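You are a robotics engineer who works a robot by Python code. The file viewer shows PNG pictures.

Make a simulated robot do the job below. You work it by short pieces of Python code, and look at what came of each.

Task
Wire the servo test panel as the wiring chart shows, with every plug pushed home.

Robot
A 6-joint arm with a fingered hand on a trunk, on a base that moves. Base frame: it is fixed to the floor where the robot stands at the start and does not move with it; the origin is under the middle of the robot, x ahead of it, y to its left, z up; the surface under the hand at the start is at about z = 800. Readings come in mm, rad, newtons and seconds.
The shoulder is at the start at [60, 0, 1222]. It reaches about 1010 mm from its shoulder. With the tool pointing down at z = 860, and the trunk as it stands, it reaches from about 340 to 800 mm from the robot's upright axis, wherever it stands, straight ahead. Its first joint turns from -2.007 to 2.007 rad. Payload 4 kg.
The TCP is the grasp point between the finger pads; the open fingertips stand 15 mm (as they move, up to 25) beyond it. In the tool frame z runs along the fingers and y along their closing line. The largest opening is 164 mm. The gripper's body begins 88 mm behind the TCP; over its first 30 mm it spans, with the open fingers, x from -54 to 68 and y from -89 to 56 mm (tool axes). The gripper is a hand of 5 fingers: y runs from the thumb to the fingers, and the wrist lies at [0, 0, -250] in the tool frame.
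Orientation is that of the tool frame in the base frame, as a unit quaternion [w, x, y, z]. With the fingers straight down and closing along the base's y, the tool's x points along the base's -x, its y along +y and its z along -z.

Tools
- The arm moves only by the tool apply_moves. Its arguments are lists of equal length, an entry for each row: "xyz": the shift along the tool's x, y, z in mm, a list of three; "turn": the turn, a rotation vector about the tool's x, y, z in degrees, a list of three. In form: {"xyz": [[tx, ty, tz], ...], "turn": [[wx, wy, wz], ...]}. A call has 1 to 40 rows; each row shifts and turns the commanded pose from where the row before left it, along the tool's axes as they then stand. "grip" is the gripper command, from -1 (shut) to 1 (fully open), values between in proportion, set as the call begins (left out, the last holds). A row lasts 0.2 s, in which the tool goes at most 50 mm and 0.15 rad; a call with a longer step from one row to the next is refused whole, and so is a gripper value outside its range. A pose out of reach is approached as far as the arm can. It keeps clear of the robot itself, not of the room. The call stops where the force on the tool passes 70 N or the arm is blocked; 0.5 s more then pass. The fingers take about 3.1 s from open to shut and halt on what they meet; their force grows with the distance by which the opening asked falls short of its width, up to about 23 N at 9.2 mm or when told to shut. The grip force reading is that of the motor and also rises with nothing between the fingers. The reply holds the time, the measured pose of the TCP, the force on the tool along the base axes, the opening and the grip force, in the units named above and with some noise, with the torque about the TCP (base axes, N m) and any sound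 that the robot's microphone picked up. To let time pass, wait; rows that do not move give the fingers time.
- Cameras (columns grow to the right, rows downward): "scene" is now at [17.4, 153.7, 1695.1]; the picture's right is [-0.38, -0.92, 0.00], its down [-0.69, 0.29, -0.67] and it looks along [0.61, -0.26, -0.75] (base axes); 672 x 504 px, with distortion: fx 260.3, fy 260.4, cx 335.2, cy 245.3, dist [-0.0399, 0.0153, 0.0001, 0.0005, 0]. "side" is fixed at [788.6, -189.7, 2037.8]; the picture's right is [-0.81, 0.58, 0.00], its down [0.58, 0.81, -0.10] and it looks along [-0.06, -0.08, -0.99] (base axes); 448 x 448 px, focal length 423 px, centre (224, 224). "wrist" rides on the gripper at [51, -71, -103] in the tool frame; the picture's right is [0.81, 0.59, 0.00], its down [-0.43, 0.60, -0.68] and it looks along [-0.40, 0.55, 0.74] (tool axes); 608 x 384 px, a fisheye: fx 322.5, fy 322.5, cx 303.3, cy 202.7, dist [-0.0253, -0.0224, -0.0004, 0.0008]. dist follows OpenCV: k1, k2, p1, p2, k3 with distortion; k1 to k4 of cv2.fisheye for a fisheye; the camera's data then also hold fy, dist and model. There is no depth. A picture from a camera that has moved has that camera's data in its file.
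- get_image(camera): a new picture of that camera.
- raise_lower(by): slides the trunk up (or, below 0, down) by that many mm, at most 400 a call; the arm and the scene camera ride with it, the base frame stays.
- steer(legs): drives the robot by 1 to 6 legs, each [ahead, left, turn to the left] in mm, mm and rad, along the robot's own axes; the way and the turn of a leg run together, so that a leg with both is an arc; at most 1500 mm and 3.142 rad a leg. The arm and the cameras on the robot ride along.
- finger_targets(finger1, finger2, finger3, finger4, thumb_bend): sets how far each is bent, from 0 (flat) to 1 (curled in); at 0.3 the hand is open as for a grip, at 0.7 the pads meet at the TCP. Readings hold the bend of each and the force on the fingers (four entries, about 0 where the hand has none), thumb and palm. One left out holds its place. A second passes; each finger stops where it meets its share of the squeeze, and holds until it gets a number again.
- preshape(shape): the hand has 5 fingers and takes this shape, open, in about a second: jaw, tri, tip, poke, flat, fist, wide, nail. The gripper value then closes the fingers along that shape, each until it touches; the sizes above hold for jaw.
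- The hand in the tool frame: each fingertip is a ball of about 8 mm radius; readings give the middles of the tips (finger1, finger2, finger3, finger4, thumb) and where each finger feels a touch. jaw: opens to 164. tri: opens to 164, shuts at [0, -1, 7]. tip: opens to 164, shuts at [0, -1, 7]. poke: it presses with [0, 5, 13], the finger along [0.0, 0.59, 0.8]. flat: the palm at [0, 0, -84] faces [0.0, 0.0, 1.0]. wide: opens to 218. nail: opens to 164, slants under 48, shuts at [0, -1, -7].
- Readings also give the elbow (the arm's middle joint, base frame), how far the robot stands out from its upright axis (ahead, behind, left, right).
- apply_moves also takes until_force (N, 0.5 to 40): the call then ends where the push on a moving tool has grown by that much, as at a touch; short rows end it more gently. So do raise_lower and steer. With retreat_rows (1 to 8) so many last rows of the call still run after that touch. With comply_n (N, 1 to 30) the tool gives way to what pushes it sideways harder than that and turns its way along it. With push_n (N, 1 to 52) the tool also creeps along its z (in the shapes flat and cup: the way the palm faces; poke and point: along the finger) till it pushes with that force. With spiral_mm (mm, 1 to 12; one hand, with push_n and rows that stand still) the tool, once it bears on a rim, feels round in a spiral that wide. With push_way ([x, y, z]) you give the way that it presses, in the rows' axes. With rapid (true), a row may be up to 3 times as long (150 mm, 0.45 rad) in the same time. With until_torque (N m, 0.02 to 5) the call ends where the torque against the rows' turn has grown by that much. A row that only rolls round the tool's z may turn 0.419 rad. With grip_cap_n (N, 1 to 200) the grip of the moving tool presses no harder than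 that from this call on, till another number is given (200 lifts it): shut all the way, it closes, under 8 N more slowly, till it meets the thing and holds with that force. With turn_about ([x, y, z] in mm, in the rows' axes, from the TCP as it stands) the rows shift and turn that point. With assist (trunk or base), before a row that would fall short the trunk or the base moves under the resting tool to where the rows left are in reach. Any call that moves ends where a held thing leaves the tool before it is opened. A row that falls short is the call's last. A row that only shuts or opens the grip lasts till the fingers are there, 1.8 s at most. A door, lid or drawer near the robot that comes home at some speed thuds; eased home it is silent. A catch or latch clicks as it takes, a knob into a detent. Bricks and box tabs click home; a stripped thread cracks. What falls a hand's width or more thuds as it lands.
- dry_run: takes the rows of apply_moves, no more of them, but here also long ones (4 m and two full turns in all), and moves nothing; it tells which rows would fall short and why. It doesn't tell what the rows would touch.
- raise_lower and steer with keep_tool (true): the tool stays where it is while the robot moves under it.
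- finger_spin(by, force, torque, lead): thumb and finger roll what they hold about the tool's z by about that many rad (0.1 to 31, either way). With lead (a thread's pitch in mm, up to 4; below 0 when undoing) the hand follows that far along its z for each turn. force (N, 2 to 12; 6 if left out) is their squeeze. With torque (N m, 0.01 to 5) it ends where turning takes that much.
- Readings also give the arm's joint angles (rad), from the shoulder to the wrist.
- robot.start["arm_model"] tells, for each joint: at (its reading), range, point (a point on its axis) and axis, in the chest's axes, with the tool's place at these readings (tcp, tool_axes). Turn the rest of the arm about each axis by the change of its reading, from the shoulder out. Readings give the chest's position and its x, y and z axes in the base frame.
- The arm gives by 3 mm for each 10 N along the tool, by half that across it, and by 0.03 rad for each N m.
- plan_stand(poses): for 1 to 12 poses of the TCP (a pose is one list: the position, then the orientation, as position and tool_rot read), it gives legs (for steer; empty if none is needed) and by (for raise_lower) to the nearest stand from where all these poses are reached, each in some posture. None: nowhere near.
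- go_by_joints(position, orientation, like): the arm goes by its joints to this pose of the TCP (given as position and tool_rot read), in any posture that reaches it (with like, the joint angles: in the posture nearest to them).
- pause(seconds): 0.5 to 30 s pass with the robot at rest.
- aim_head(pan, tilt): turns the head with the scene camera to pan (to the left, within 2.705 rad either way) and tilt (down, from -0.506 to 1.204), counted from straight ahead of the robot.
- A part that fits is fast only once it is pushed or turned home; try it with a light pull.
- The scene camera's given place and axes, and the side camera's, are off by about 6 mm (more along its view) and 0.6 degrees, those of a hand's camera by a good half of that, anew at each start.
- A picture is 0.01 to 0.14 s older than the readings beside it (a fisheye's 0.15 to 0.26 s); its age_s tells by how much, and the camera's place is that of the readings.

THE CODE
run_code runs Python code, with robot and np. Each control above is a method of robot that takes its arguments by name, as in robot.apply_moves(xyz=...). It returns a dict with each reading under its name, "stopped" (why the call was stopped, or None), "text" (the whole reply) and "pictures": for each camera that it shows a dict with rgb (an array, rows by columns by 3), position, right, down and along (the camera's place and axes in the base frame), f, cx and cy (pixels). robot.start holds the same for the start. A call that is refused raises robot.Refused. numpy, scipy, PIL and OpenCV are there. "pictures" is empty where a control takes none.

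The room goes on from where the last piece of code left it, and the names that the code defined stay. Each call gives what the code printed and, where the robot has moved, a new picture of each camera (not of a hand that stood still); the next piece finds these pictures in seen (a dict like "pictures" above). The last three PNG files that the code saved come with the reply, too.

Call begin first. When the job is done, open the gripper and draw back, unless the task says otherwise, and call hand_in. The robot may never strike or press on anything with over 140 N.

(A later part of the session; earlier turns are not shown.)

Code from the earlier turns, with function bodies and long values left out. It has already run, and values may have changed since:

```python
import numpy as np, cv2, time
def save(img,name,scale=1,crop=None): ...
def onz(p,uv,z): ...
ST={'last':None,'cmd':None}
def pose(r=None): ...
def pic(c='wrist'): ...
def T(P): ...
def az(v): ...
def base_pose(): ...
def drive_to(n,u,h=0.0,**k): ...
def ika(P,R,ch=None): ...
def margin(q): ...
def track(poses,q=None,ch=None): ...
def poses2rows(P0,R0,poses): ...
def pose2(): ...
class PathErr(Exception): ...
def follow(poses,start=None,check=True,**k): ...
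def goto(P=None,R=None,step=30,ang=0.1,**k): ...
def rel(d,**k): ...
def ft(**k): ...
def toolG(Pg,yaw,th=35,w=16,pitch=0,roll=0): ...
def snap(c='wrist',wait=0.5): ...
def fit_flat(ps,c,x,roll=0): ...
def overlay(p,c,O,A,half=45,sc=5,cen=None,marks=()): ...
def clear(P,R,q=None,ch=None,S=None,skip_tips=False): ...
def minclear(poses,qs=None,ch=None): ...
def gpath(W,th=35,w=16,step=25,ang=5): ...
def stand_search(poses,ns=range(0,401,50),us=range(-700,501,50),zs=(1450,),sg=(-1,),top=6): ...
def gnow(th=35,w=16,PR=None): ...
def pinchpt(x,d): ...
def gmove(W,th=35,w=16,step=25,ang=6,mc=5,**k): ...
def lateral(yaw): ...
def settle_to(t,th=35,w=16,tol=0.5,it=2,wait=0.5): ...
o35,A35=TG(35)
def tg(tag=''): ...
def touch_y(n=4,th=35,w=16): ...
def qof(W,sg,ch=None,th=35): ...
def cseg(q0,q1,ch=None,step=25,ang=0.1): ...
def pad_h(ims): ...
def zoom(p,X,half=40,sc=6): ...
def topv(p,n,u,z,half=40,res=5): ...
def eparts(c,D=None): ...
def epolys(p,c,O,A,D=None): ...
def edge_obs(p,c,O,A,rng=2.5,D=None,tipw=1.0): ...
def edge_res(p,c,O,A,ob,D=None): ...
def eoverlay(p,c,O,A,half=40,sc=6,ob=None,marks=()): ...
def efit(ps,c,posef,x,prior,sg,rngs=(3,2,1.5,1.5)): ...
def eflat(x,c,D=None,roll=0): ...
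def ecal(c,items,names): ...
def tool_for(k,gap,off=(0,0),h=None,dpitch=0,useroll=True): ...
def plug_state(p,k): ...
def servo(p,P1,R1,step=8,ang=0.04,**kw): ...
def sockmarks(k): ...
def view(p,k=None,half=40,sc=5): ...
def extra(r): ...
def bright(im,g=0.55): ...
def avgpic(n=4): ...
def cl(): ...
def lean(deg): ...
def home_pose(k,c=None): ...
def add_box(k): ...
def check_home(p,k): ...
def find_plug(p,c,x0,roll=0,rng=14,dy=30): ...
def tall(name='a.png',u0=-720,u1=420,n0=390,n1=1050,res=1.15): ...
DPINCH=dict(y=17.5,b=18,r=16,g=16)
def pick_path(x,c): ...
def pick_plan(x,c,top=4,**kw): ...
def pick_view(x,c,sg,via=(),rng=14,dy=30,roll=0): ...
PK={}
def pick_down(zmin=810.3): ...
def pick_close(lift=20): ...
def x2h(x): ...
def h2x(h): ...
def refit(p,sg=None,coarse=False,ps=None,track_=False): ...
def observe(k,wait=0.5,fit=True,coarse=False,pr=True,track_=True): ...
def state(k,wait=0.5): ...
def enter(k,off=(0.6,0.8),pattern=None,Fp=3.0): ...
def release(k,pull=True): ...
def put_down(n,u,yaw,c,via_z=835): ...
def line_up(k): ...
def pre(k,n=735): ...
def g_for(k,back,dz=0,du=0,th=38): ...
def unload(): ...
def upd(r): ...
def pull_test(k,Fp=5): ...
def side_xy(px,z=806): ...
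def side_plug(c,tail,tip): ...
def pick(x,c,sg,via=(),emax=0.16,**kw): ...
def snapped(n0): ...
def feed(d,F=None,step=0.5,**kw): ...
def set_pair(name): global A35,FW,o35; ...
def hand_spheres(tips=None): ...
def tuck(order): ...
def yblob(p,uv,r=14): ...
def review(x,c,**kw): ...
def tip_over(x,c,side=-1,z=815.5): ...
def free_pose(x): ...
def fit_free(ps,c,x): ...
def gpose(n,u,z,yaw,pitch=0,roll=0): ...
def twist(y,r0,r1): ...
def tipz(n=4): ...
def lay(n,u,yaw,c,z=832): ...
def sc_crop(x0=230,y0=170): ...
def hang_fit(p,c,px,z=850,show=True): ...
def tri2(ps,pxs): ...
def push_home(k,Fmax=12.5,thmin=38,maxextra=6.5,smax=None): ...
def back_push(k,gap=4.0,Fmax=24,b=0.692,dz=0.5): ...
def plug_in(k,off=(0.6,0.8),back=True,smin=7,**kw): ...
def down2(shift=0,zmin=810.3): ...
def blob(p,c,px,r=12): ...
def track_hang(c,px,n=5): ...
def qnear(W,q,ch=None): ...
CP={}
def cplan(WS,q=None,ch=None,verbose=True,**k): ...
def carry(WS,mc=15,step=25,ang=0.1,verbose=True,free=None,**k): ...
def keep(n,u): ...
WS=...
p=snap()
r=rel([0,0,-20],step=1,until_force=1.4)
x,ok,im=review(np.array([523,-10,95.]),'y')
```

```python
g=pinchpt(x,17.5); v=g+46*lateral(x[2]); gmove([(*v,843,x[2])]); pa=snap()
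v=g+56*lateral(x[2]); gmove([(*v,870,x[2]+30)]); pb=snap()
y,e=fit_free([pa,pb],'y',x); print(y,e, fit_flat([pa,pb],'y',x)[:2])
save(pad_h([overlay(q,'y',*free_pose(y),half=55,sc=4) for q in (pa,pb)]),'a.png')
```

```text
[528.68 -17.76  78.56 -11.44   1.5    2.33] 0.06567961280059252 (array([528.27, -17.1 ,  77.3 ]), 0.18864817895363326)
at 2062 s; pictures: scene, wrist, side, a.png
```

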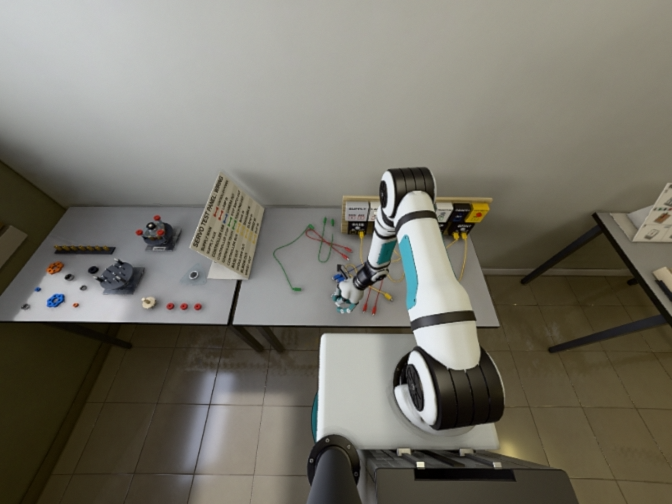

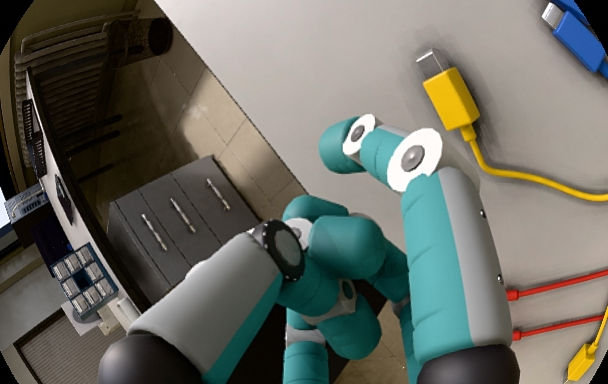

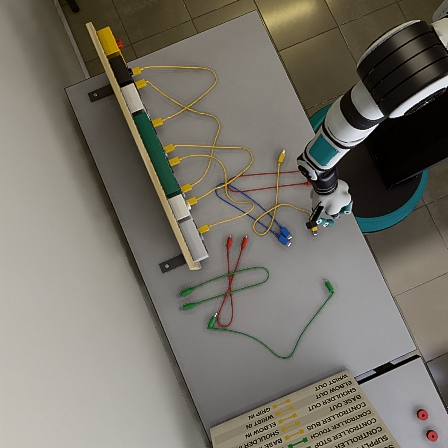

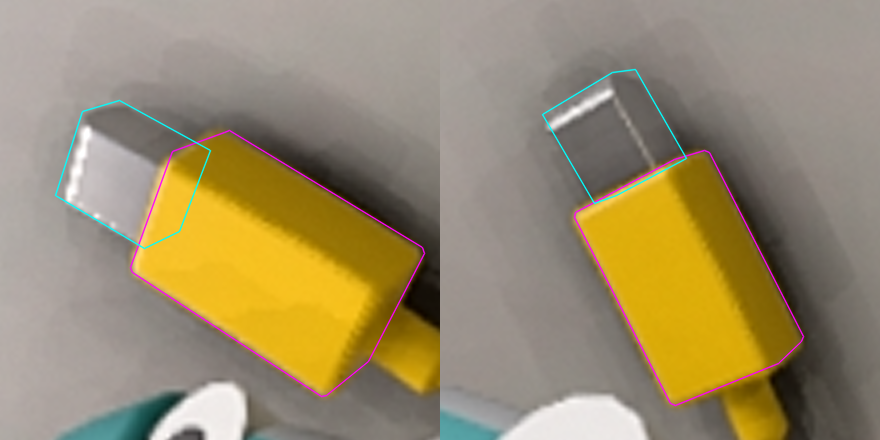

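```python
PK.update(x=y[:3].copy(),c='y',roll=0); DPINCH['y']=18.5; ims=[]
try: ims.append(pick_down()); ims.append(pick_close())
finally:
    if ims: save(pad_h(ims),'a.png')
ps=gpath([(525,-36,832,78,0),(560,-70,950,90,0),(580,-100,1000,140,0),(590,-110,1010,230,0),(600,-110,1010,300,0)],35,16,25,6); qs,m,js=track(ps); print(m,len(qs),len(ps),np.round(qs[-1],2),{a:b for a,b in minclear(ps,qs).items() if b<60})
ps=[gpose(735,-105,872,0),gpose(800,-105,860,0),gpose(815,-105,860,0,pitch=-3),gpose(815,-105,860,0,pitch=10)]
for r in stand_search(ps,sg=(1,),top=5): print(*r)
```

```text
down at [523.68 -36.28 811.87] want [525.01 -35.89] touch [] F [-0.42, 0.1, -0.25]
 b [0.66, 0.8, 0.69, 0.93, 1.0] f3 [-0.06 12.72  2.64] f1 [  0.69 -15.38   1.09] ff [7.9, 0.0, 7.8, 0.0, 0.0]
touch [  1.   -10.49   1.24] [0.82 6.56 3.65]
h [19.88 -1.82  1.54  0.46 -0.93 -3.3 ] e 0.48
0.18888733499328136 42 42 [-0.51  0.92  0.    1.95 -1.23  0.65  0.18] {'table': 44.8}
0.2 250 -300 1450 0.24 0.32 [-0.6, 1.35, 0.0, 1.91, -2.62, 0.71, 0.73] [-0.45, 1.35, 0.0, 1.65, -2.51, 0.32, 0.43]
0.19 300 -300 1450 0.24 0.41 [-0.7, 1.35, 0.0, 2.0, -2.6, 0.79, 0.82] [-0.51, 1.33, 0.0, 1.78, -2.6, 0.41, 0.59]
0.19 200 -300 1450 0.24 0.23 [-0.53, 1.35, 0.0, 1.81, -2.62, 0.62, 0.64] [-0.41, 1.39, 0.0, 1.5, -2.3, 0.23, 0.17]
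0.07 200 50 1450 0.12 0.24 [0.44, 1.35, 0.0, 1.86, 2.74, 0.67, 0.59] [0.33, 1.37, 0.0, 1.55, 2.53, 0.24, 0.92]
at 2077 s; pictures: scene, wrist, side, a.png
```

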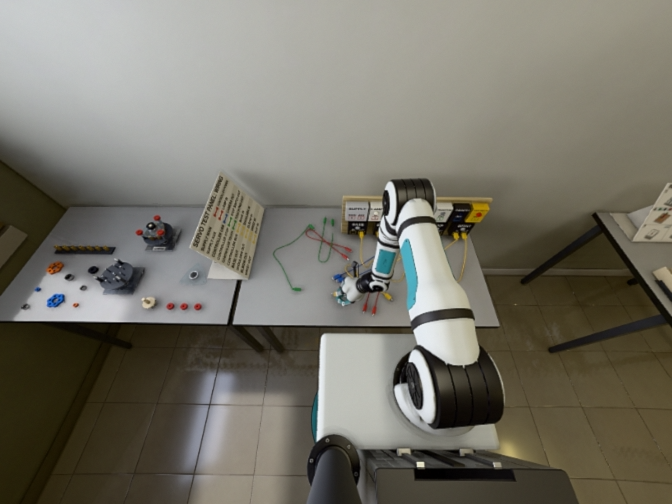

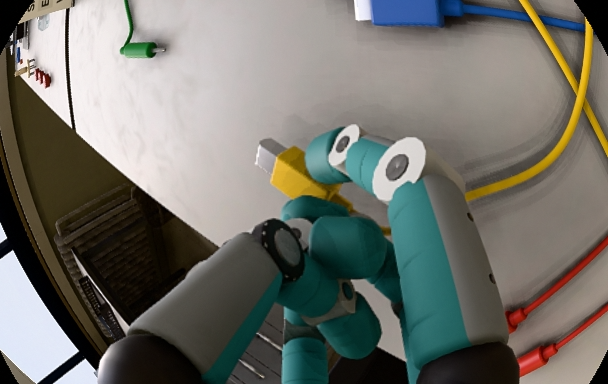

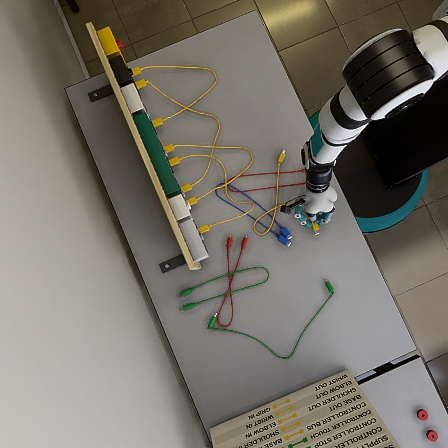

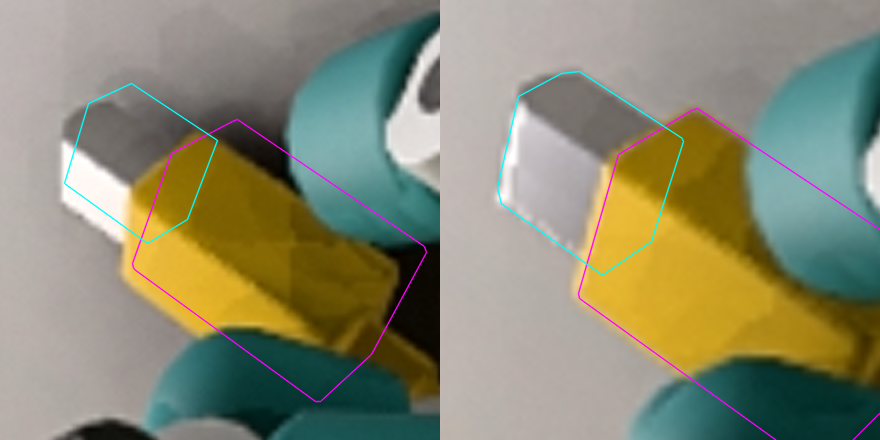

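```python
follow(gpath([gnow()[:5],(560,-70,950,90,0),(580,-100,1000,140,0),(590,-110,1010,230,0),(600,-110,1010,300,0)],35,16,15,4)); tg()
p=snap(); h=refit(p,coarse=True,sg=(5,.3,5,10,8,3)); print(h,p['e'],touch_y(5))
save(pad_h([view(p,half=44,sc=5),topv(pic('side'),600,-150,806,half=150,res=2)]),'a.png'); print(ST['last']['joint angles'])
```

```text
b [0.67, 0.8, 0.69, 0.93, 1.0] f3 [-0.27 12.56  2.74] f1 [  1.4  -16.33   1.47] ff [7.6, 0.0, 7.6, 0.0, 0.1]
[20.22 -1.11  1.16  2.62  1.39 -0.11] 0.3724404142108022 [[ 0.99 -9.83  1.11]
 [ 0.66  6.73  3.42]]
[-0.506, 0.922, 0.0, 1.953, -1.229, 0.656, 0.176]
at 2093 s; pictures: scene, wrist, side, a.png
```

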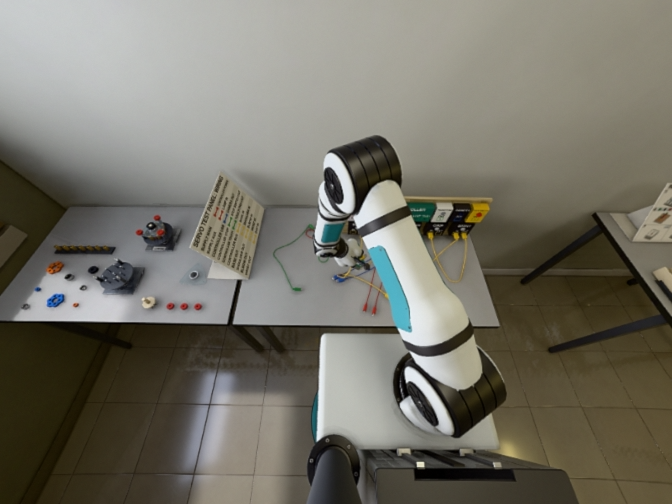

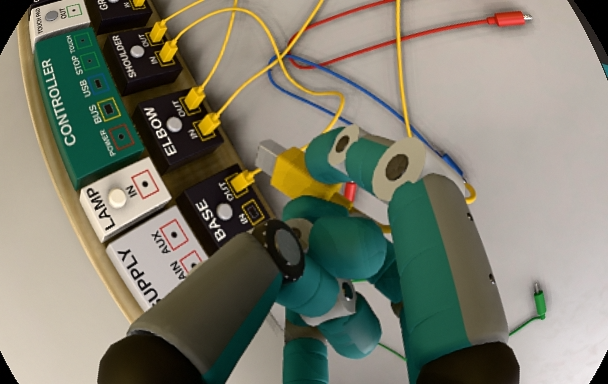

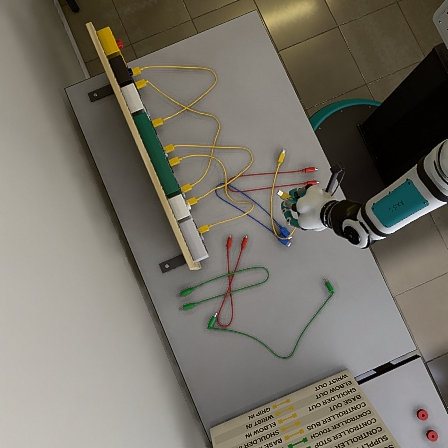

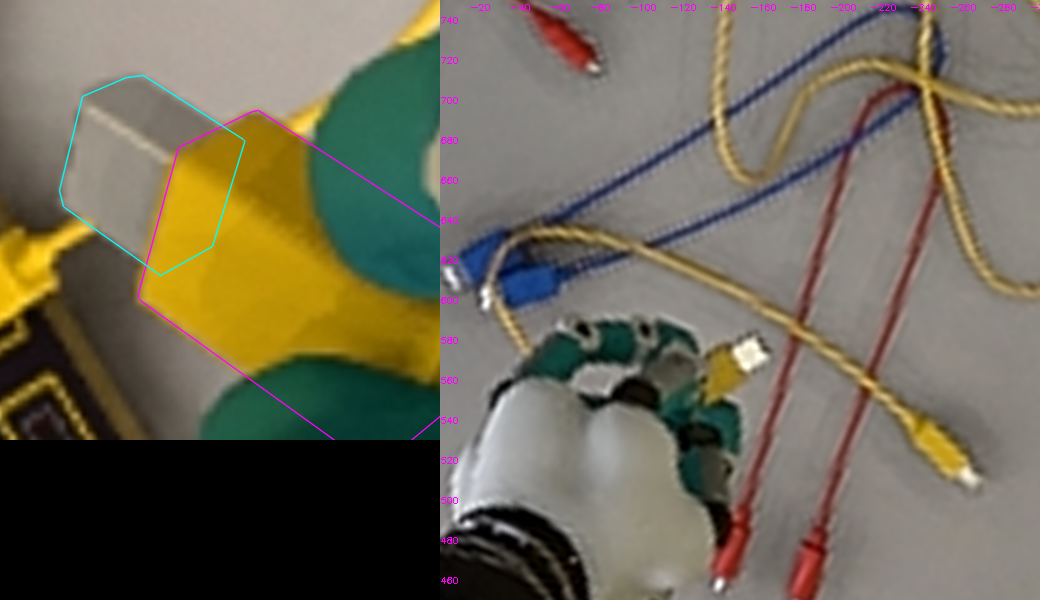

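```python
gmove([(660,-110,960,-30)],step=15,ang=4); keep(250,-310)
gmove([(700,-105,900,-5),(735,-105,874,0)],step=15,ang=4); tg(); print(ST['last']['joint angles'])
plug_in('BASE_IN')
```

```text
base (array([ 248.28, -313.43]), np.float64(-0.01026122640133742)) None
None [ 661.84 -116.14  960.73  -30.02    0.07    0.09] [-0.874, 1.023, 0.0, 2.135, -1.782, 0.613, 0.661]
 b [0.67, 0.8, 0.69, 0.93, 1.0] f3 [-0.27 12.56  2.74] f1 [  1.4  -16.33   1.47] ff [7.5, 0.0, 7.6, 0.0, 0.0]
[-0.642, 1.279, 0.0, 1.946, -2.58, 0.681, 0.717]
tip [-63.18  -1.59  13.9 ] ang [ 2.1 -0.6  0.2] x [18.7 -2.   1.6  1.9 -0.7 -0.1] e 0.28 nl 1 F [ 0.3 -0.1  0. ] ff 7.6 7.7
tip [-22.64   2.16   0.2 ] ang [ 0.3  0.6 -0. ] x [18.8 -2.   1.5  2.  -0.2 -0.1] e 0.28 nl 1 F [ 0.1 -0.3  0.2] ff 7.4 7.6
  probe [0. 0.] tip [ 3.29 -1.38  1.88] F [-0.9  0.2  0.2] depth 2.7 stopped
  push depth/force 3.3/0.7(0.6,0.4;-0) 4.0/3.6(0.0,0.0;0) 6.3/3.3(-0.1,0.7;-0) 7.3/4.0(-0.0,0.3;0) 8.1/5.1(-0.5,0.1;-0) 8.9/7.5(0.4,1.2;1) 10.0/9.2(0.7,1.4;2) 10.4/10.3(0.3,1.3;2) 10.9/12.0(0.8,1.7;3) 12.3/15.1(1.5,3.1;4) ff [15.0, 0.1, 11.4, 0.1, 0.0, 0.0] {'mods': 14.8, 'kBASE': 11.2, 'pBASE_OUT': 1.1}
   [2160.8] heard: snap
  back push -44.5/0.9 -43.5/0.2 -40.9/2.5 -40.0/3.7 -37.4/5.0 -37.3/7.0 -37.1/10.3 -37.5/10.7 -34.7/10.3 -34.1/11.5
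home check BASE_IN [ 0.08  0.08  0.7   0.45 -0.22  0.22] e 0.37 nl 2
done: ['WR_OUT', 'GRIP_IN', 'ELB_OUT', 'WR_IN', 'SH_OUT', 'ELB_IN', 'SH_IN', 'BASE_OUT', 'BASE_IN']
at 2174 s; pictures: scene, wrist, side, a.png
```

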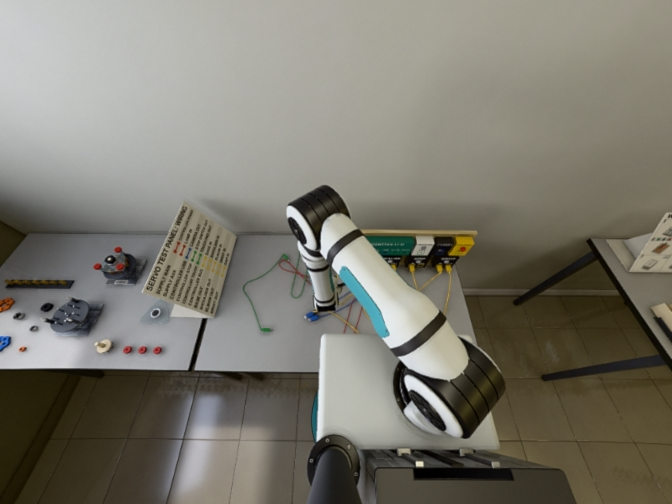

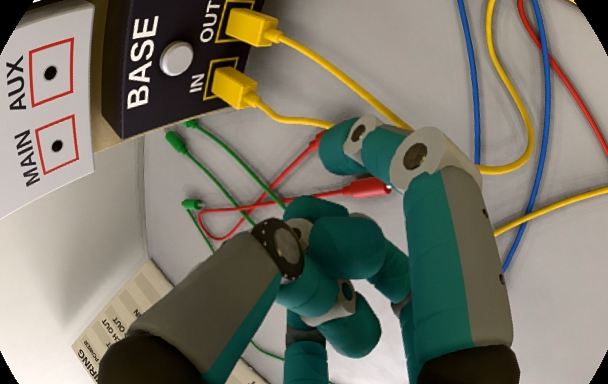

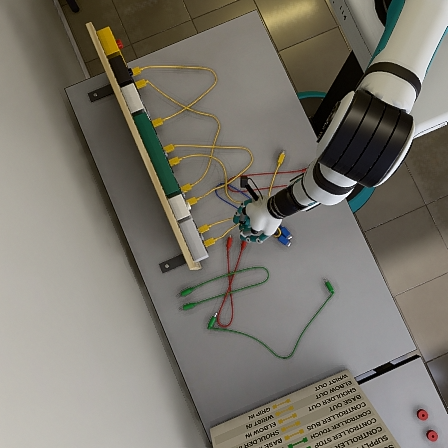

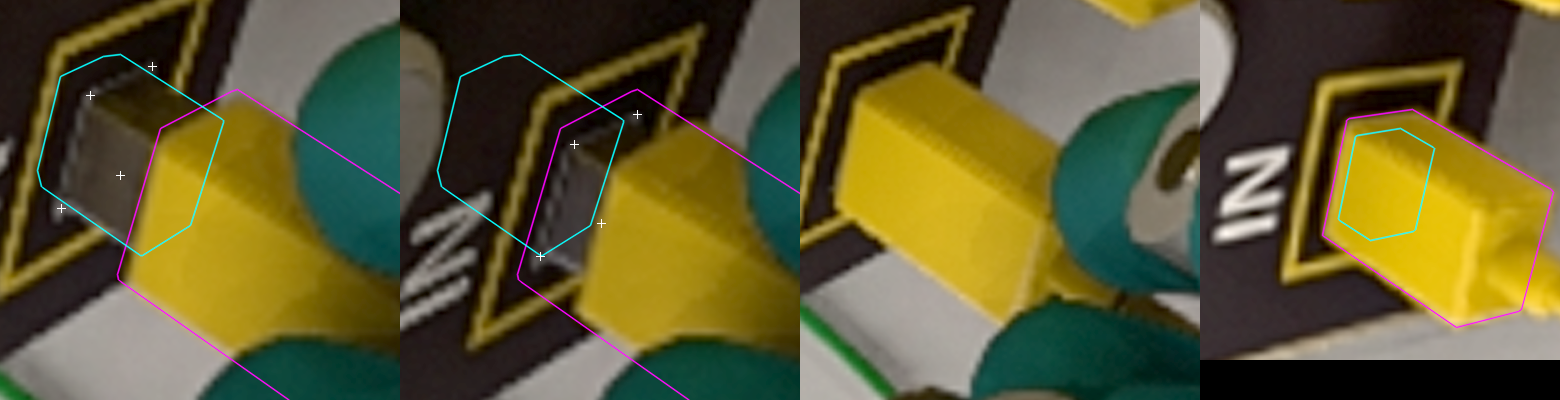

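```python
gmove([(720,-110,960,-10)]); x=side_plug('y',(279,165),(283,149)); pick_plan(x,'y',top=6); tall()
```

```text
side fit [ 516.52 -259.3  -137.6 ] 0.12
here 0.4 249.68120215044883 -313.74871679850213 1429.1 0.55 0.54 [-0.37, 1.26, 0.0, 1.9, -0.39, 0.59, 0.64] [-0.46, 1.15, 0.0, 2.02, -0.29, 0.58, 0.64]
0.4 250 -300 1450 0.58 0.53 [-0.33, 1.32, 0.0, 1.87, -0.43, 0.57, 0.66] [-0.43, 1.21, 0.0, 1.99, -0.34, 0.56, 0.66]
0.39 300 -300 1450 0.47 0.42 [-0.38, 1.32, 0.0, 1.98, -0.46, 0.46, 0.75] [-0.5, 1.21, 0.0, 2.1, -0.33, 0.45, 0.72]
0.39 250 -250 1450 0.53 0.5 [-0.2, 1.32, 0.0, 1.9, -0.6, 0.55, 0.7] [-0.3, 1.21, 0.0, 2.03, -0.52, 0.52, 0.72]
0.39 200 -300 1450 0.7 0.64 [-0.29, 1.34, 0.0, 1.73, -0.41, 0.68, 0.58] [-0.38, 1.22, 0.0, 1.87, -0.34, 0.66, 0.6]
0.39 200 -350 1450 0.69 0.69 [-0.4, 1.34, 0.0, 1.68, -0.29, 0.72, 0.57] [-0.49, 1.23, 0.0, 1.81, -0.22, 0.71, 0.59]
0.38 300 -250 1450 0.42 0.39 [-0.23, 1.33, 0.0, 2.01, -0.7, 0.45, 0.85] [-0.35, 1.22, 0.0, 2.15, -0.58, 0.41, 0.84]
{'table': 2.0}
at 2175 s; pictures: scene, wrist, side, a.png
```

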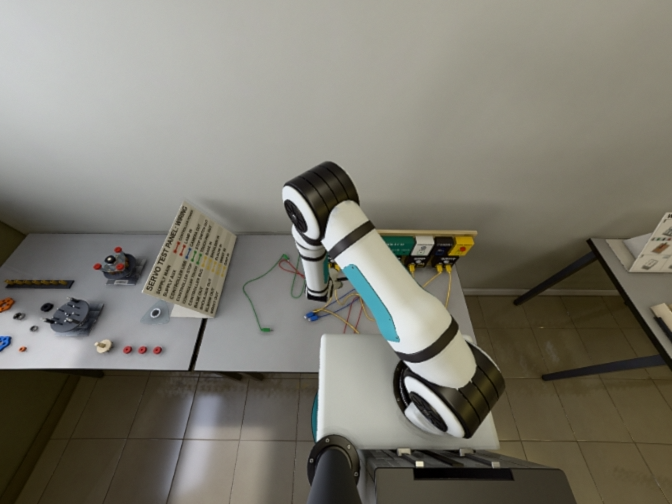

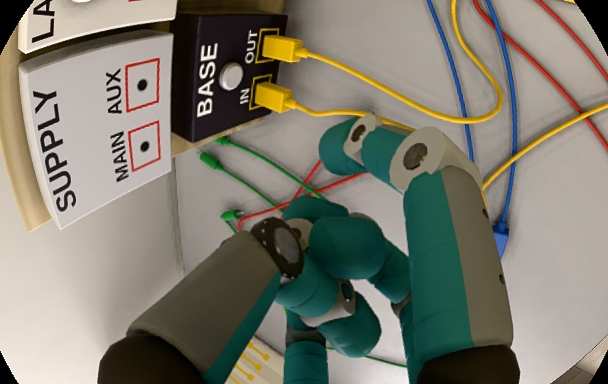

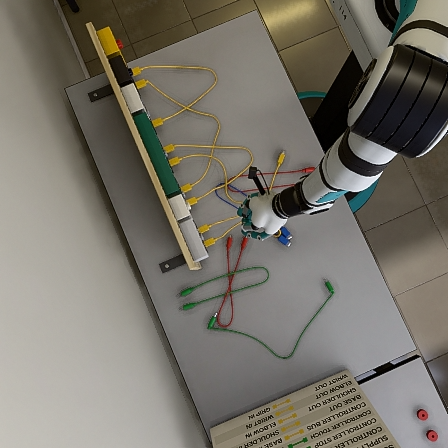

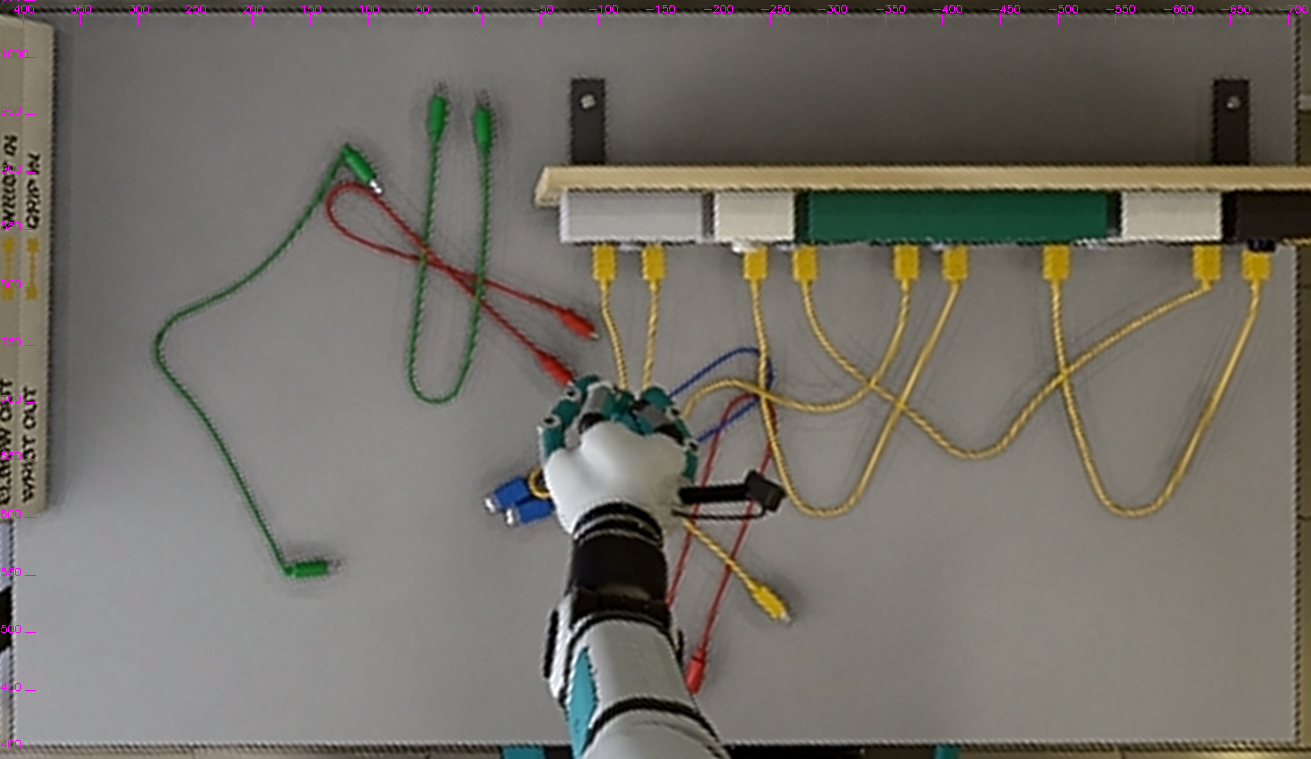

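```python
upd(robot.raise_lower(by=20))
def two_view(x,c,sg,via=()):
    W=pick_path(x,c); carry(list(via)+[(W[0],sg)],step=30,ang=0.12); g=pinchpt(x,17.5); v=g+46*lateral(x[2]); gmove([(*v,843,x[2])]); pa=snap()
    x,e=find_plug(pa,c,x); g=pinchpt(x,17.5)
    v=g+56*lateral(x[2]); gmove([(*v,870,x[2]+25)]); pb=snap()
    y,e=fit_free([pa,pb],c,x); print('free fit',y,'%.3f'%e,'flat',fit_flat([pa,pb],c,x)[:2])
    save(pad_h([overlay(q,c,*free_pose(y),half=55,sc=4) for q in (pa,pb)]),'a.png'); return y
y=two_view(x,'y',1,via=[((620,-190,980,-80),1)])
```

```text
carry 24 rows margin 0.44 {} yaw -14..-138 (span 123) pitch -2..1 roll 1 q [-0.38  1.21  1.94 -0.37  0.6   0.63]
free fit [ 518.65 -257.97 -134.67   90.74    2.12    0.2 ] 0.068 flat (array([ 519.52, -259.87, -132.66]), 0.2636319142692613)
at 2186 s; pictures: scene, wrist, side, a.png
```

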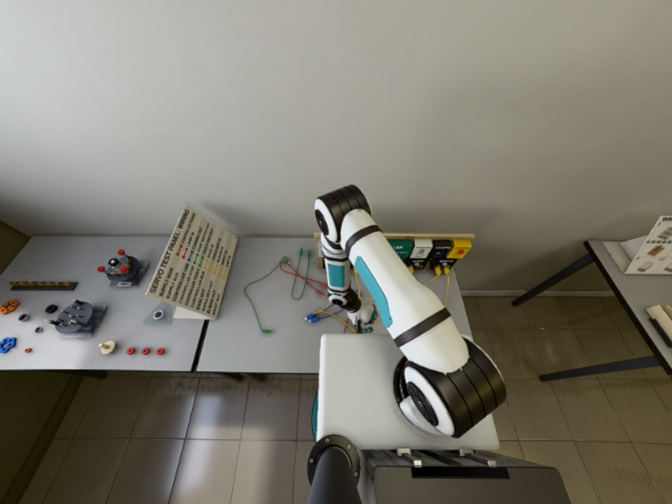

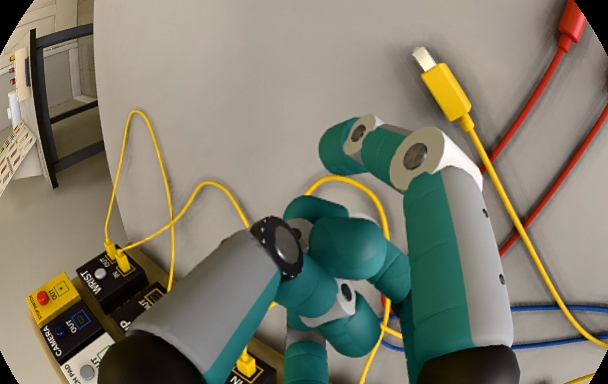

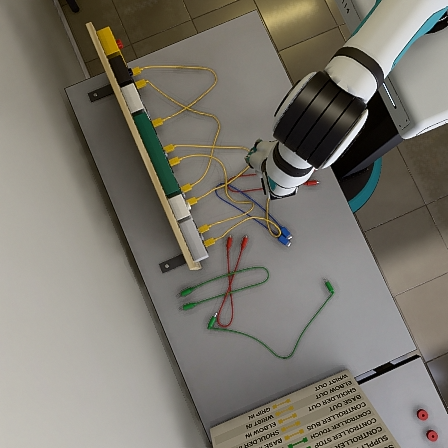

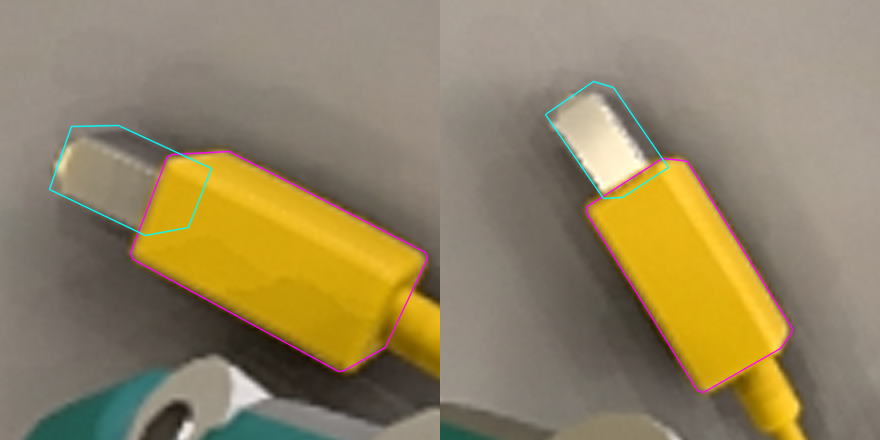

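```python
for yw in (-100,-70,-45):
  for ro in (-40,-55,-70):
    P,R=gpose(520,-280,845,yw,roll=ro); S=ika(P,R)
    if not S: print(yw,ro,'x'); continue
    print(yw,ro,[(np.round(s[4:],2).tolist(),round(float(margin(s)),2)) for s in S],{a:round(b) for a,b in clear(P,R,S[0]).items() if b<50})
print(ST['last']['joint angles'])
```

```text
-100 -40 [([-0.26, 0.91, -0.35], 0.5), ([2.88, -0.91, 2.79], -0.02)] {'table': 22}
-100 -55 [([-0.18, 1.2, -0.59], 0.21), ([2.96, -1.2, 2.56], -0.1)] {'table': 14}
-100 -70 [([-0.14, 1.52, -0.77], -0.1), ([3.0, -1.52, 2.37], -0.14)] {'table': 2, 'mods': 30, 'kBASE': 29, 'kELB': 43, 'pELB_IN': 34, 'pBASE_OUT': 24, 'pBASE_IN': 41}
-70 -40 [([-0.57, 0.83, -0.29], 0.59), ([2.57, -0.83, 2.85], 0.15)] {'table': 22}
-70 -55 [([-0.44, 1.11, -0.58], 0.3), ([2.71, -1.11, 2.57], 0.16)] {'table': 14}
-70 -70 [([-0.38, 1.42, -0.79], -0.0), ([2.76, -1.42, 2.35], -0.0)] {'table': 2}
-45 -40 [([-0.9, 0.76, -0.14], 0.66), ([2.24, -0.76, 3.0], 0.0)] {'table': 22}
-45 -55 [([-0.69, 1.01, -0.49], 0.41), ([2.46, -1.01, 2.65], 0.36)] {'table': 14}
-45 -70 [([-0.59, 1.29, -0.74], 0.12), ([2.55, -1.29, 2.4], 0.12)] {'table': 2}
[-0.51, 1.342, 0.0, 1.901, -0.873, 0.543, 0.756]
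at 2186 s; pictures: none, as the robot has not moved
```

```python
def twist2(y,r0,r1,n,u,yw):
    x=y[:3]; g=pinchpt(x,15); im=[]
    gmove([(*g,848,x[2])]); goto(*gpose(*g,848,x[2],roll=r0)); goto(*gpose(*g,832,x[2],roll=r0),step=8); settle_to([*g,830],tol=0.7)
    for i in range(3):
        rel([0,0,812-gnow()[2]],step=1,until_force=1.6); upd(robot.pause(seconds=0.5))
        if ST['last'].get('touch') or gnow()[2]<813: break
    print('down',gnow(),ST['last'].get('touch'))
    if ST['last'].get('touch'): rel([0,0,1.2])
    ft(finger1=0.66,finger3=0.66); ft(finger1=0.8,finger3=0.8); upd(robot.pause(seconds=0.5)); tg()
    rel([0,0,30],step=5); im.append(zoom(snap(),(300,170),55,4))
    goto(*gpose(n,u,850,yw,roll=r0),step=10,ang=0.06); goto(*gpose(n,u,850,yw,roll=r1),ang=0.06); tg()
    cmin=clear(*pose2())['table']; r=rel([0,0,-(cmin-2)],step=1.5,until_force=1.6); print(r['stopped'] is not None,gnow(),clear(*pose2())['table'])
    if r['stopped']: rel([0,0,1])
    im.append(zoom(snap(),(300,170),55,4)); ft(finger1=0.66,finger3=0.66); ft(finger1=0.61,finger3=0.61); im.append(zoom(snap(),(300,170),75,3))
    P,R=pose2(); goto(P+(R@A35[:,2])*35+[0,0,5],R,step=6); goto(*gpose(n,u,870,yw)); ft(finger1=0.635,finger3=0.635); return im
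im=twist2(y,0,-55,520,-285,-65); p=snap(); im.append(zoom(p,(520,-290,806),75,3)); save(pad_h(im),'a.png')
```

```text
down [ 528.46 -249.45  812.49 -134.37    0.06   -0.08] None
 b [0.7, 0.8, 0.69, 0.93, 1.0] f3 [ 1.11 12.68  2.85] f1 [  1.19 -12.71   3.76] ff [7.5, 0.0, 7.5, 0.0, 0.0]
 b [0.7, 0.8, 0.69, 0.93, 1.0] f3 [ 1.11 12.68  2.85] f1 [  1.19 -12.71   3.76] ff [7.4, 0.1, 7.5, 0.0, 0.1]
True [ 520.64 -286.12  828.07  -64.72   -0.13  -54.79] 5.7218212344237145
at 2223 s; pictures: scene, wrist, side, a.png
```

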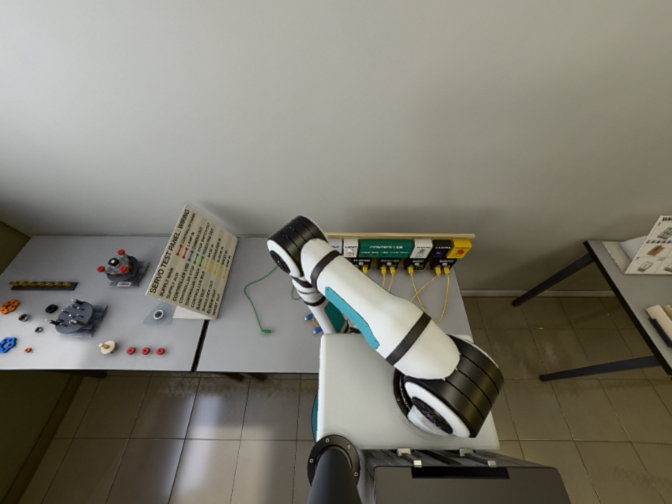

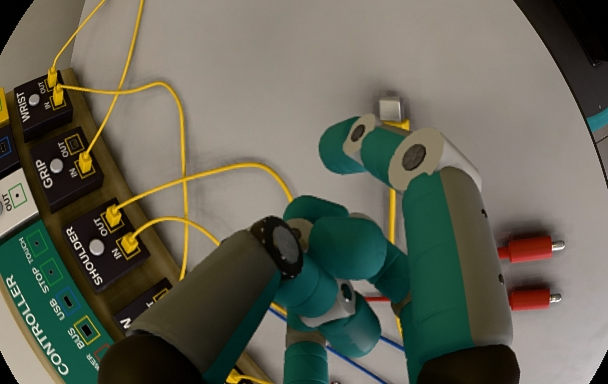

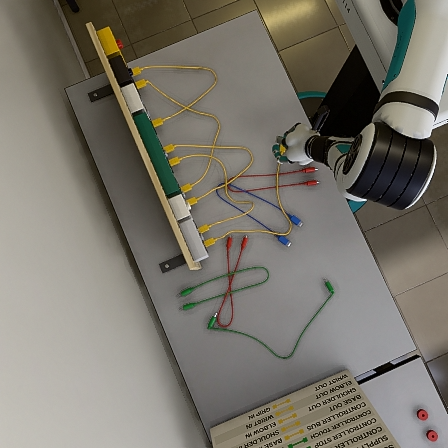

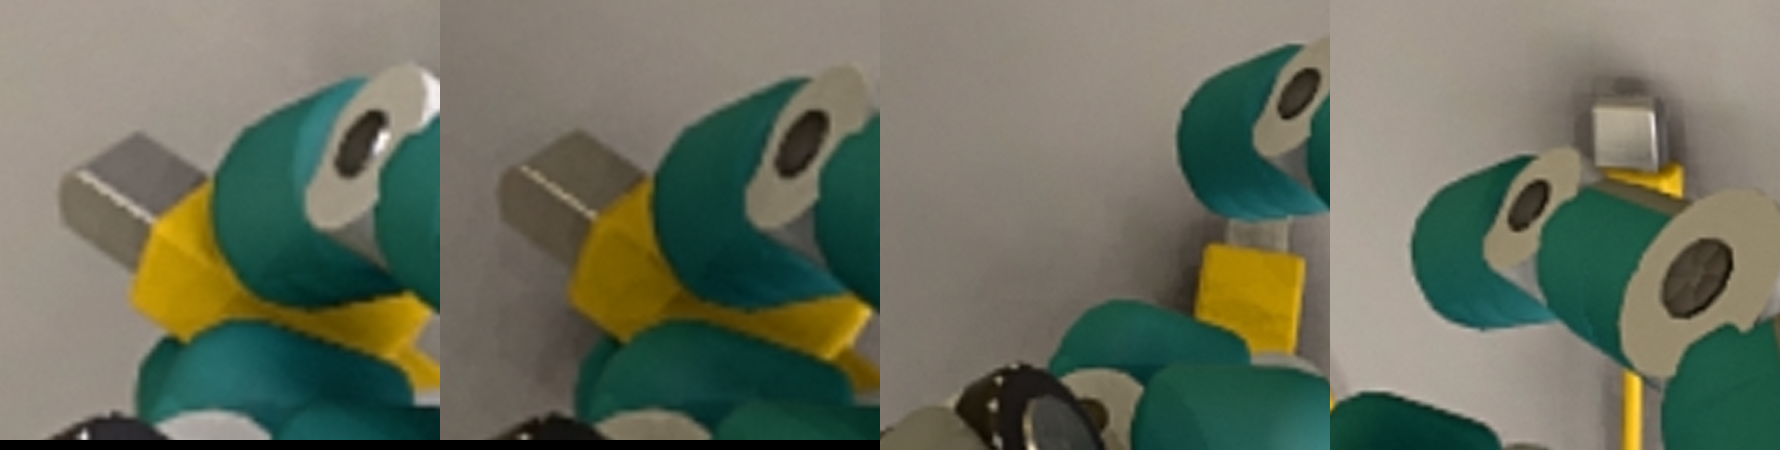

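```python
p=snap(); a=T(onz(p,(391,121),806)[0]); b=T(onz(p,(393,215),803)[0]); x=np.r_[a[:2],az(a-b)]; print(x)
y=two_view(x,'y',1)
```

```text
[ 500.17 -290.67 -125.55]
carry 12 rows margin 0.42 {} yaw -67..-126 (span 58) pitch -4..0 roll 1 q [-0.41  1.2   2.03 -0.63  0.53  0.72]
free fit [ 499.18 -291.13 -125.79    1.38    1.27    0.74] 0.075 flat (array([ 499.17, -291.35, -126.04]), 0.07929320396112087)
at 2230 s; pictures: scene, wrist, side, a.png
```

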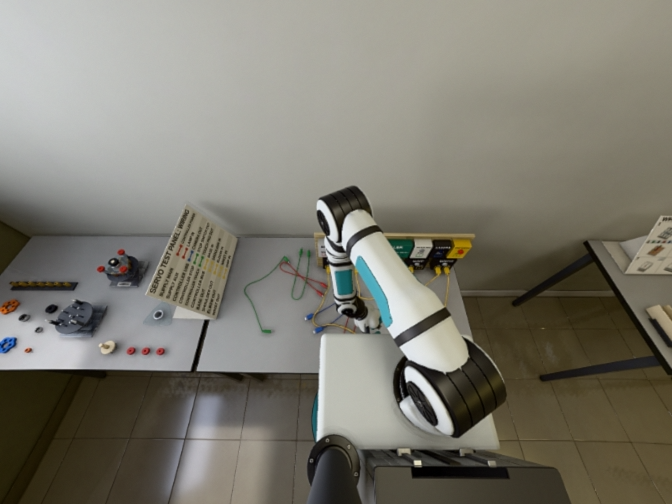

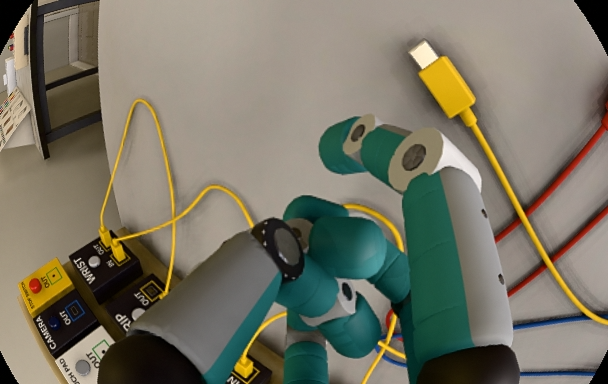

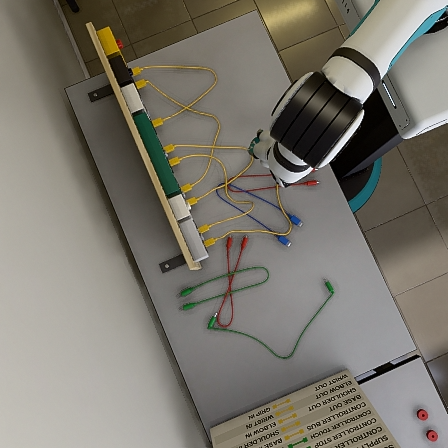

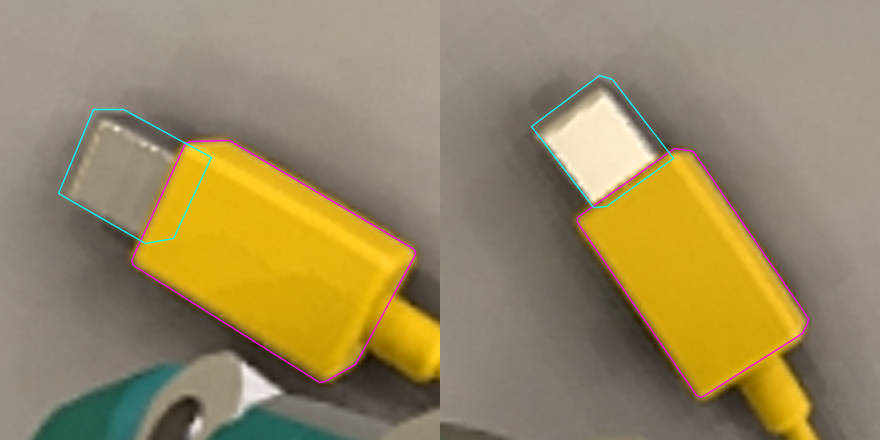

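```python
PK.update(x=y[:3].copy(),c='y',roll=0); ims=[]
try: ims.append(pick_down()); ims.append(pick_close())
finally:
    if ims: save(pad_h(ims),'a.png')
ps=[gpose(735,-300,982,0),gpose(800,-300,970,0),gpose(815,-300,970,0,pitch=-3),gpose(815,-300,970,0,pitch=10)]
for sg in (1,-1):
    for r in stand_search(ps,sg=(sg,),top=3): print(*r)
for WS in ([((560,-270,900,-110),1),((660,-280,980,-50),1),((720,-300,985,0),-1)],):
    try: cplan(WS)
    except Exception as e: print(e)
```

```text
down at [ 510.58 -277.39  811.8 ] want [ 510.   -276.12] touch [] F [-0.35, 0.07, 0.41]
 b [0.68, 0.8, 0.68, 0.93, 1.0] f3 [ 2.07 13.81  2.92] f1 [  2.13 -14.62   3.44] ff [7.2, 0.0, 7.3, 0.0, 0.0]
touch [ 1.48 -8.39  2.65] [1.12 8.03 2.54]
h [18.86 -0.49 -1.09 -1.01  1.13 -0.08] e 0.25
0.27 350 -50 1450 0.32 0.38 [0.94, 1.02, 0.0, 2.24, 2.33, 0.69, 0.47] [0.69, 1.01, 0.0, 2.05, 2.32, 0.38, 0.77]
0.26 300 -50 1450 0.4 0.31 [0.82, 1.02, 0.0, 2.16, 2.37, 0.64, 0.57] [0.62, 1.04, 0.0, 1.93, 2.21, 0.31, 0.96]
0.25 300 -100 1450 0.29 0.34 [0.71, 1.02, 0.0, 2.25, 2.54, 0.71, 0.5] [0.52, 1.02, 0.0, 2.01, 2.47, 0.34, 0.79]
0.27 350 -50 1450 0.32 0.38 [0.94, 1.02, 0.0, 2.24, -0.81, -0.69, -2.67] [0.69, 1.01, 0.0, 2.05, -0.82, -0.38, -2.37]
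0.27 300 -100 1450 0.32 0.34 [0.71, 1.02, 0.0, 2.25, -0.61, -0.71, -2.64] [0.52, 1.02, 0.0, 2.01, -0.67, -0.34, -2.35]
0.26 300 -50 1450 0.4 0.31 [0.82, 1.02, 0.0, 2.16, -0.77, -0.64, -2.57] [0.62, 1.04, 0.0, 1.93, -0.93, -0.31, -2.18]
carry 50 rows margin 0.22 {} yaw -122..0 (span 122) pitch -1..33 roll 20 q [-0.07  1.02  2.35  0.04 -0.84 -2.49]
at 2244 s; pictures: scene, wrist, side, a.png
```

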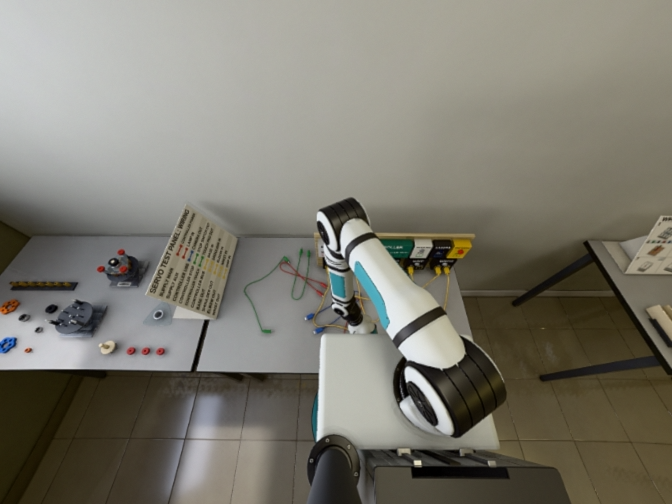

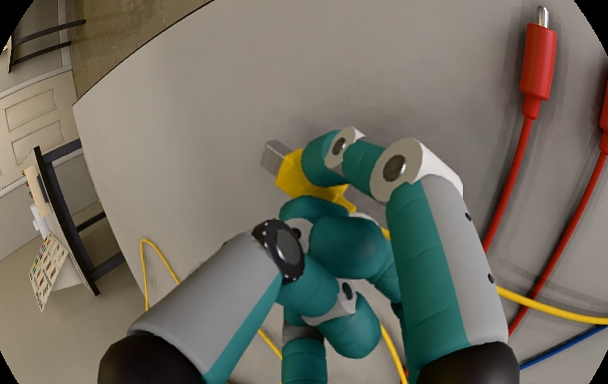

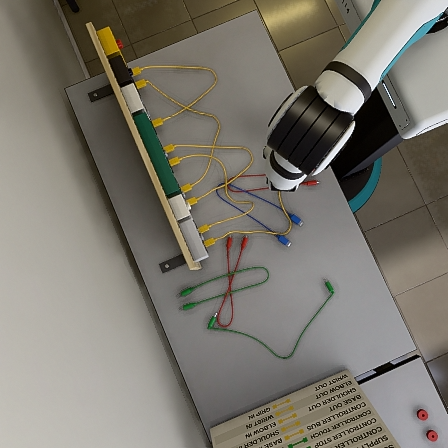

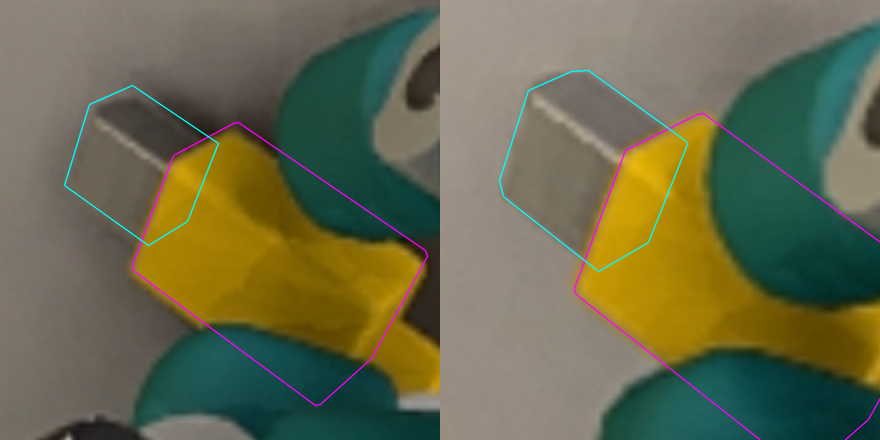

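```python
carry([((560,-270,900,-110),1),((680,-285,985,-35),1)],step=15,ang=0.06); keep(60,-300)
WS=[((700,-295,990,-15),1),((715,-300,990,10),-1),((720,-300,988,0),-1)]
for i in (1,2,3): cplan(WS[:i])
```

```text
carry 38 rows margin 0.24 {'table': 38.7} yaw -123..-35 (span 88) pitch -3..0 roll 3 q [-0.43  1.02  2.33 -2.32  0.73  0.89]
base (array([  50.77, -300.73]), np.float64(-0.0018662412869412948)) None
None [ 670.96 -285.    983.92  -35.41    0.27   -0.12] [-0.22, 1.072, 0.0, 1.848, -1.998, 0.483, 0.271]
carry 6 rows margin 0.25 {} yaw -32..-15 (span 17) pitch 0..0 roll 0 q [-0.1   1.06  1.86 -2.61  0.41  0.43]
carry 30 rows margin 0.25 {} yaw -32..10 (span 42) pitch -0..14 roll 6 q [ 0.05  1.07  1.82 -0.36 -0.37 -2.36]
carry 34 rows margin 0.25 {} yaw -32..0 (span 42) pitch -0..14 roll 6 q [-0.    1.08  1.81  0.   -0.36 -2.51]
at 2259 s; pictures: scene, wrist, side
```

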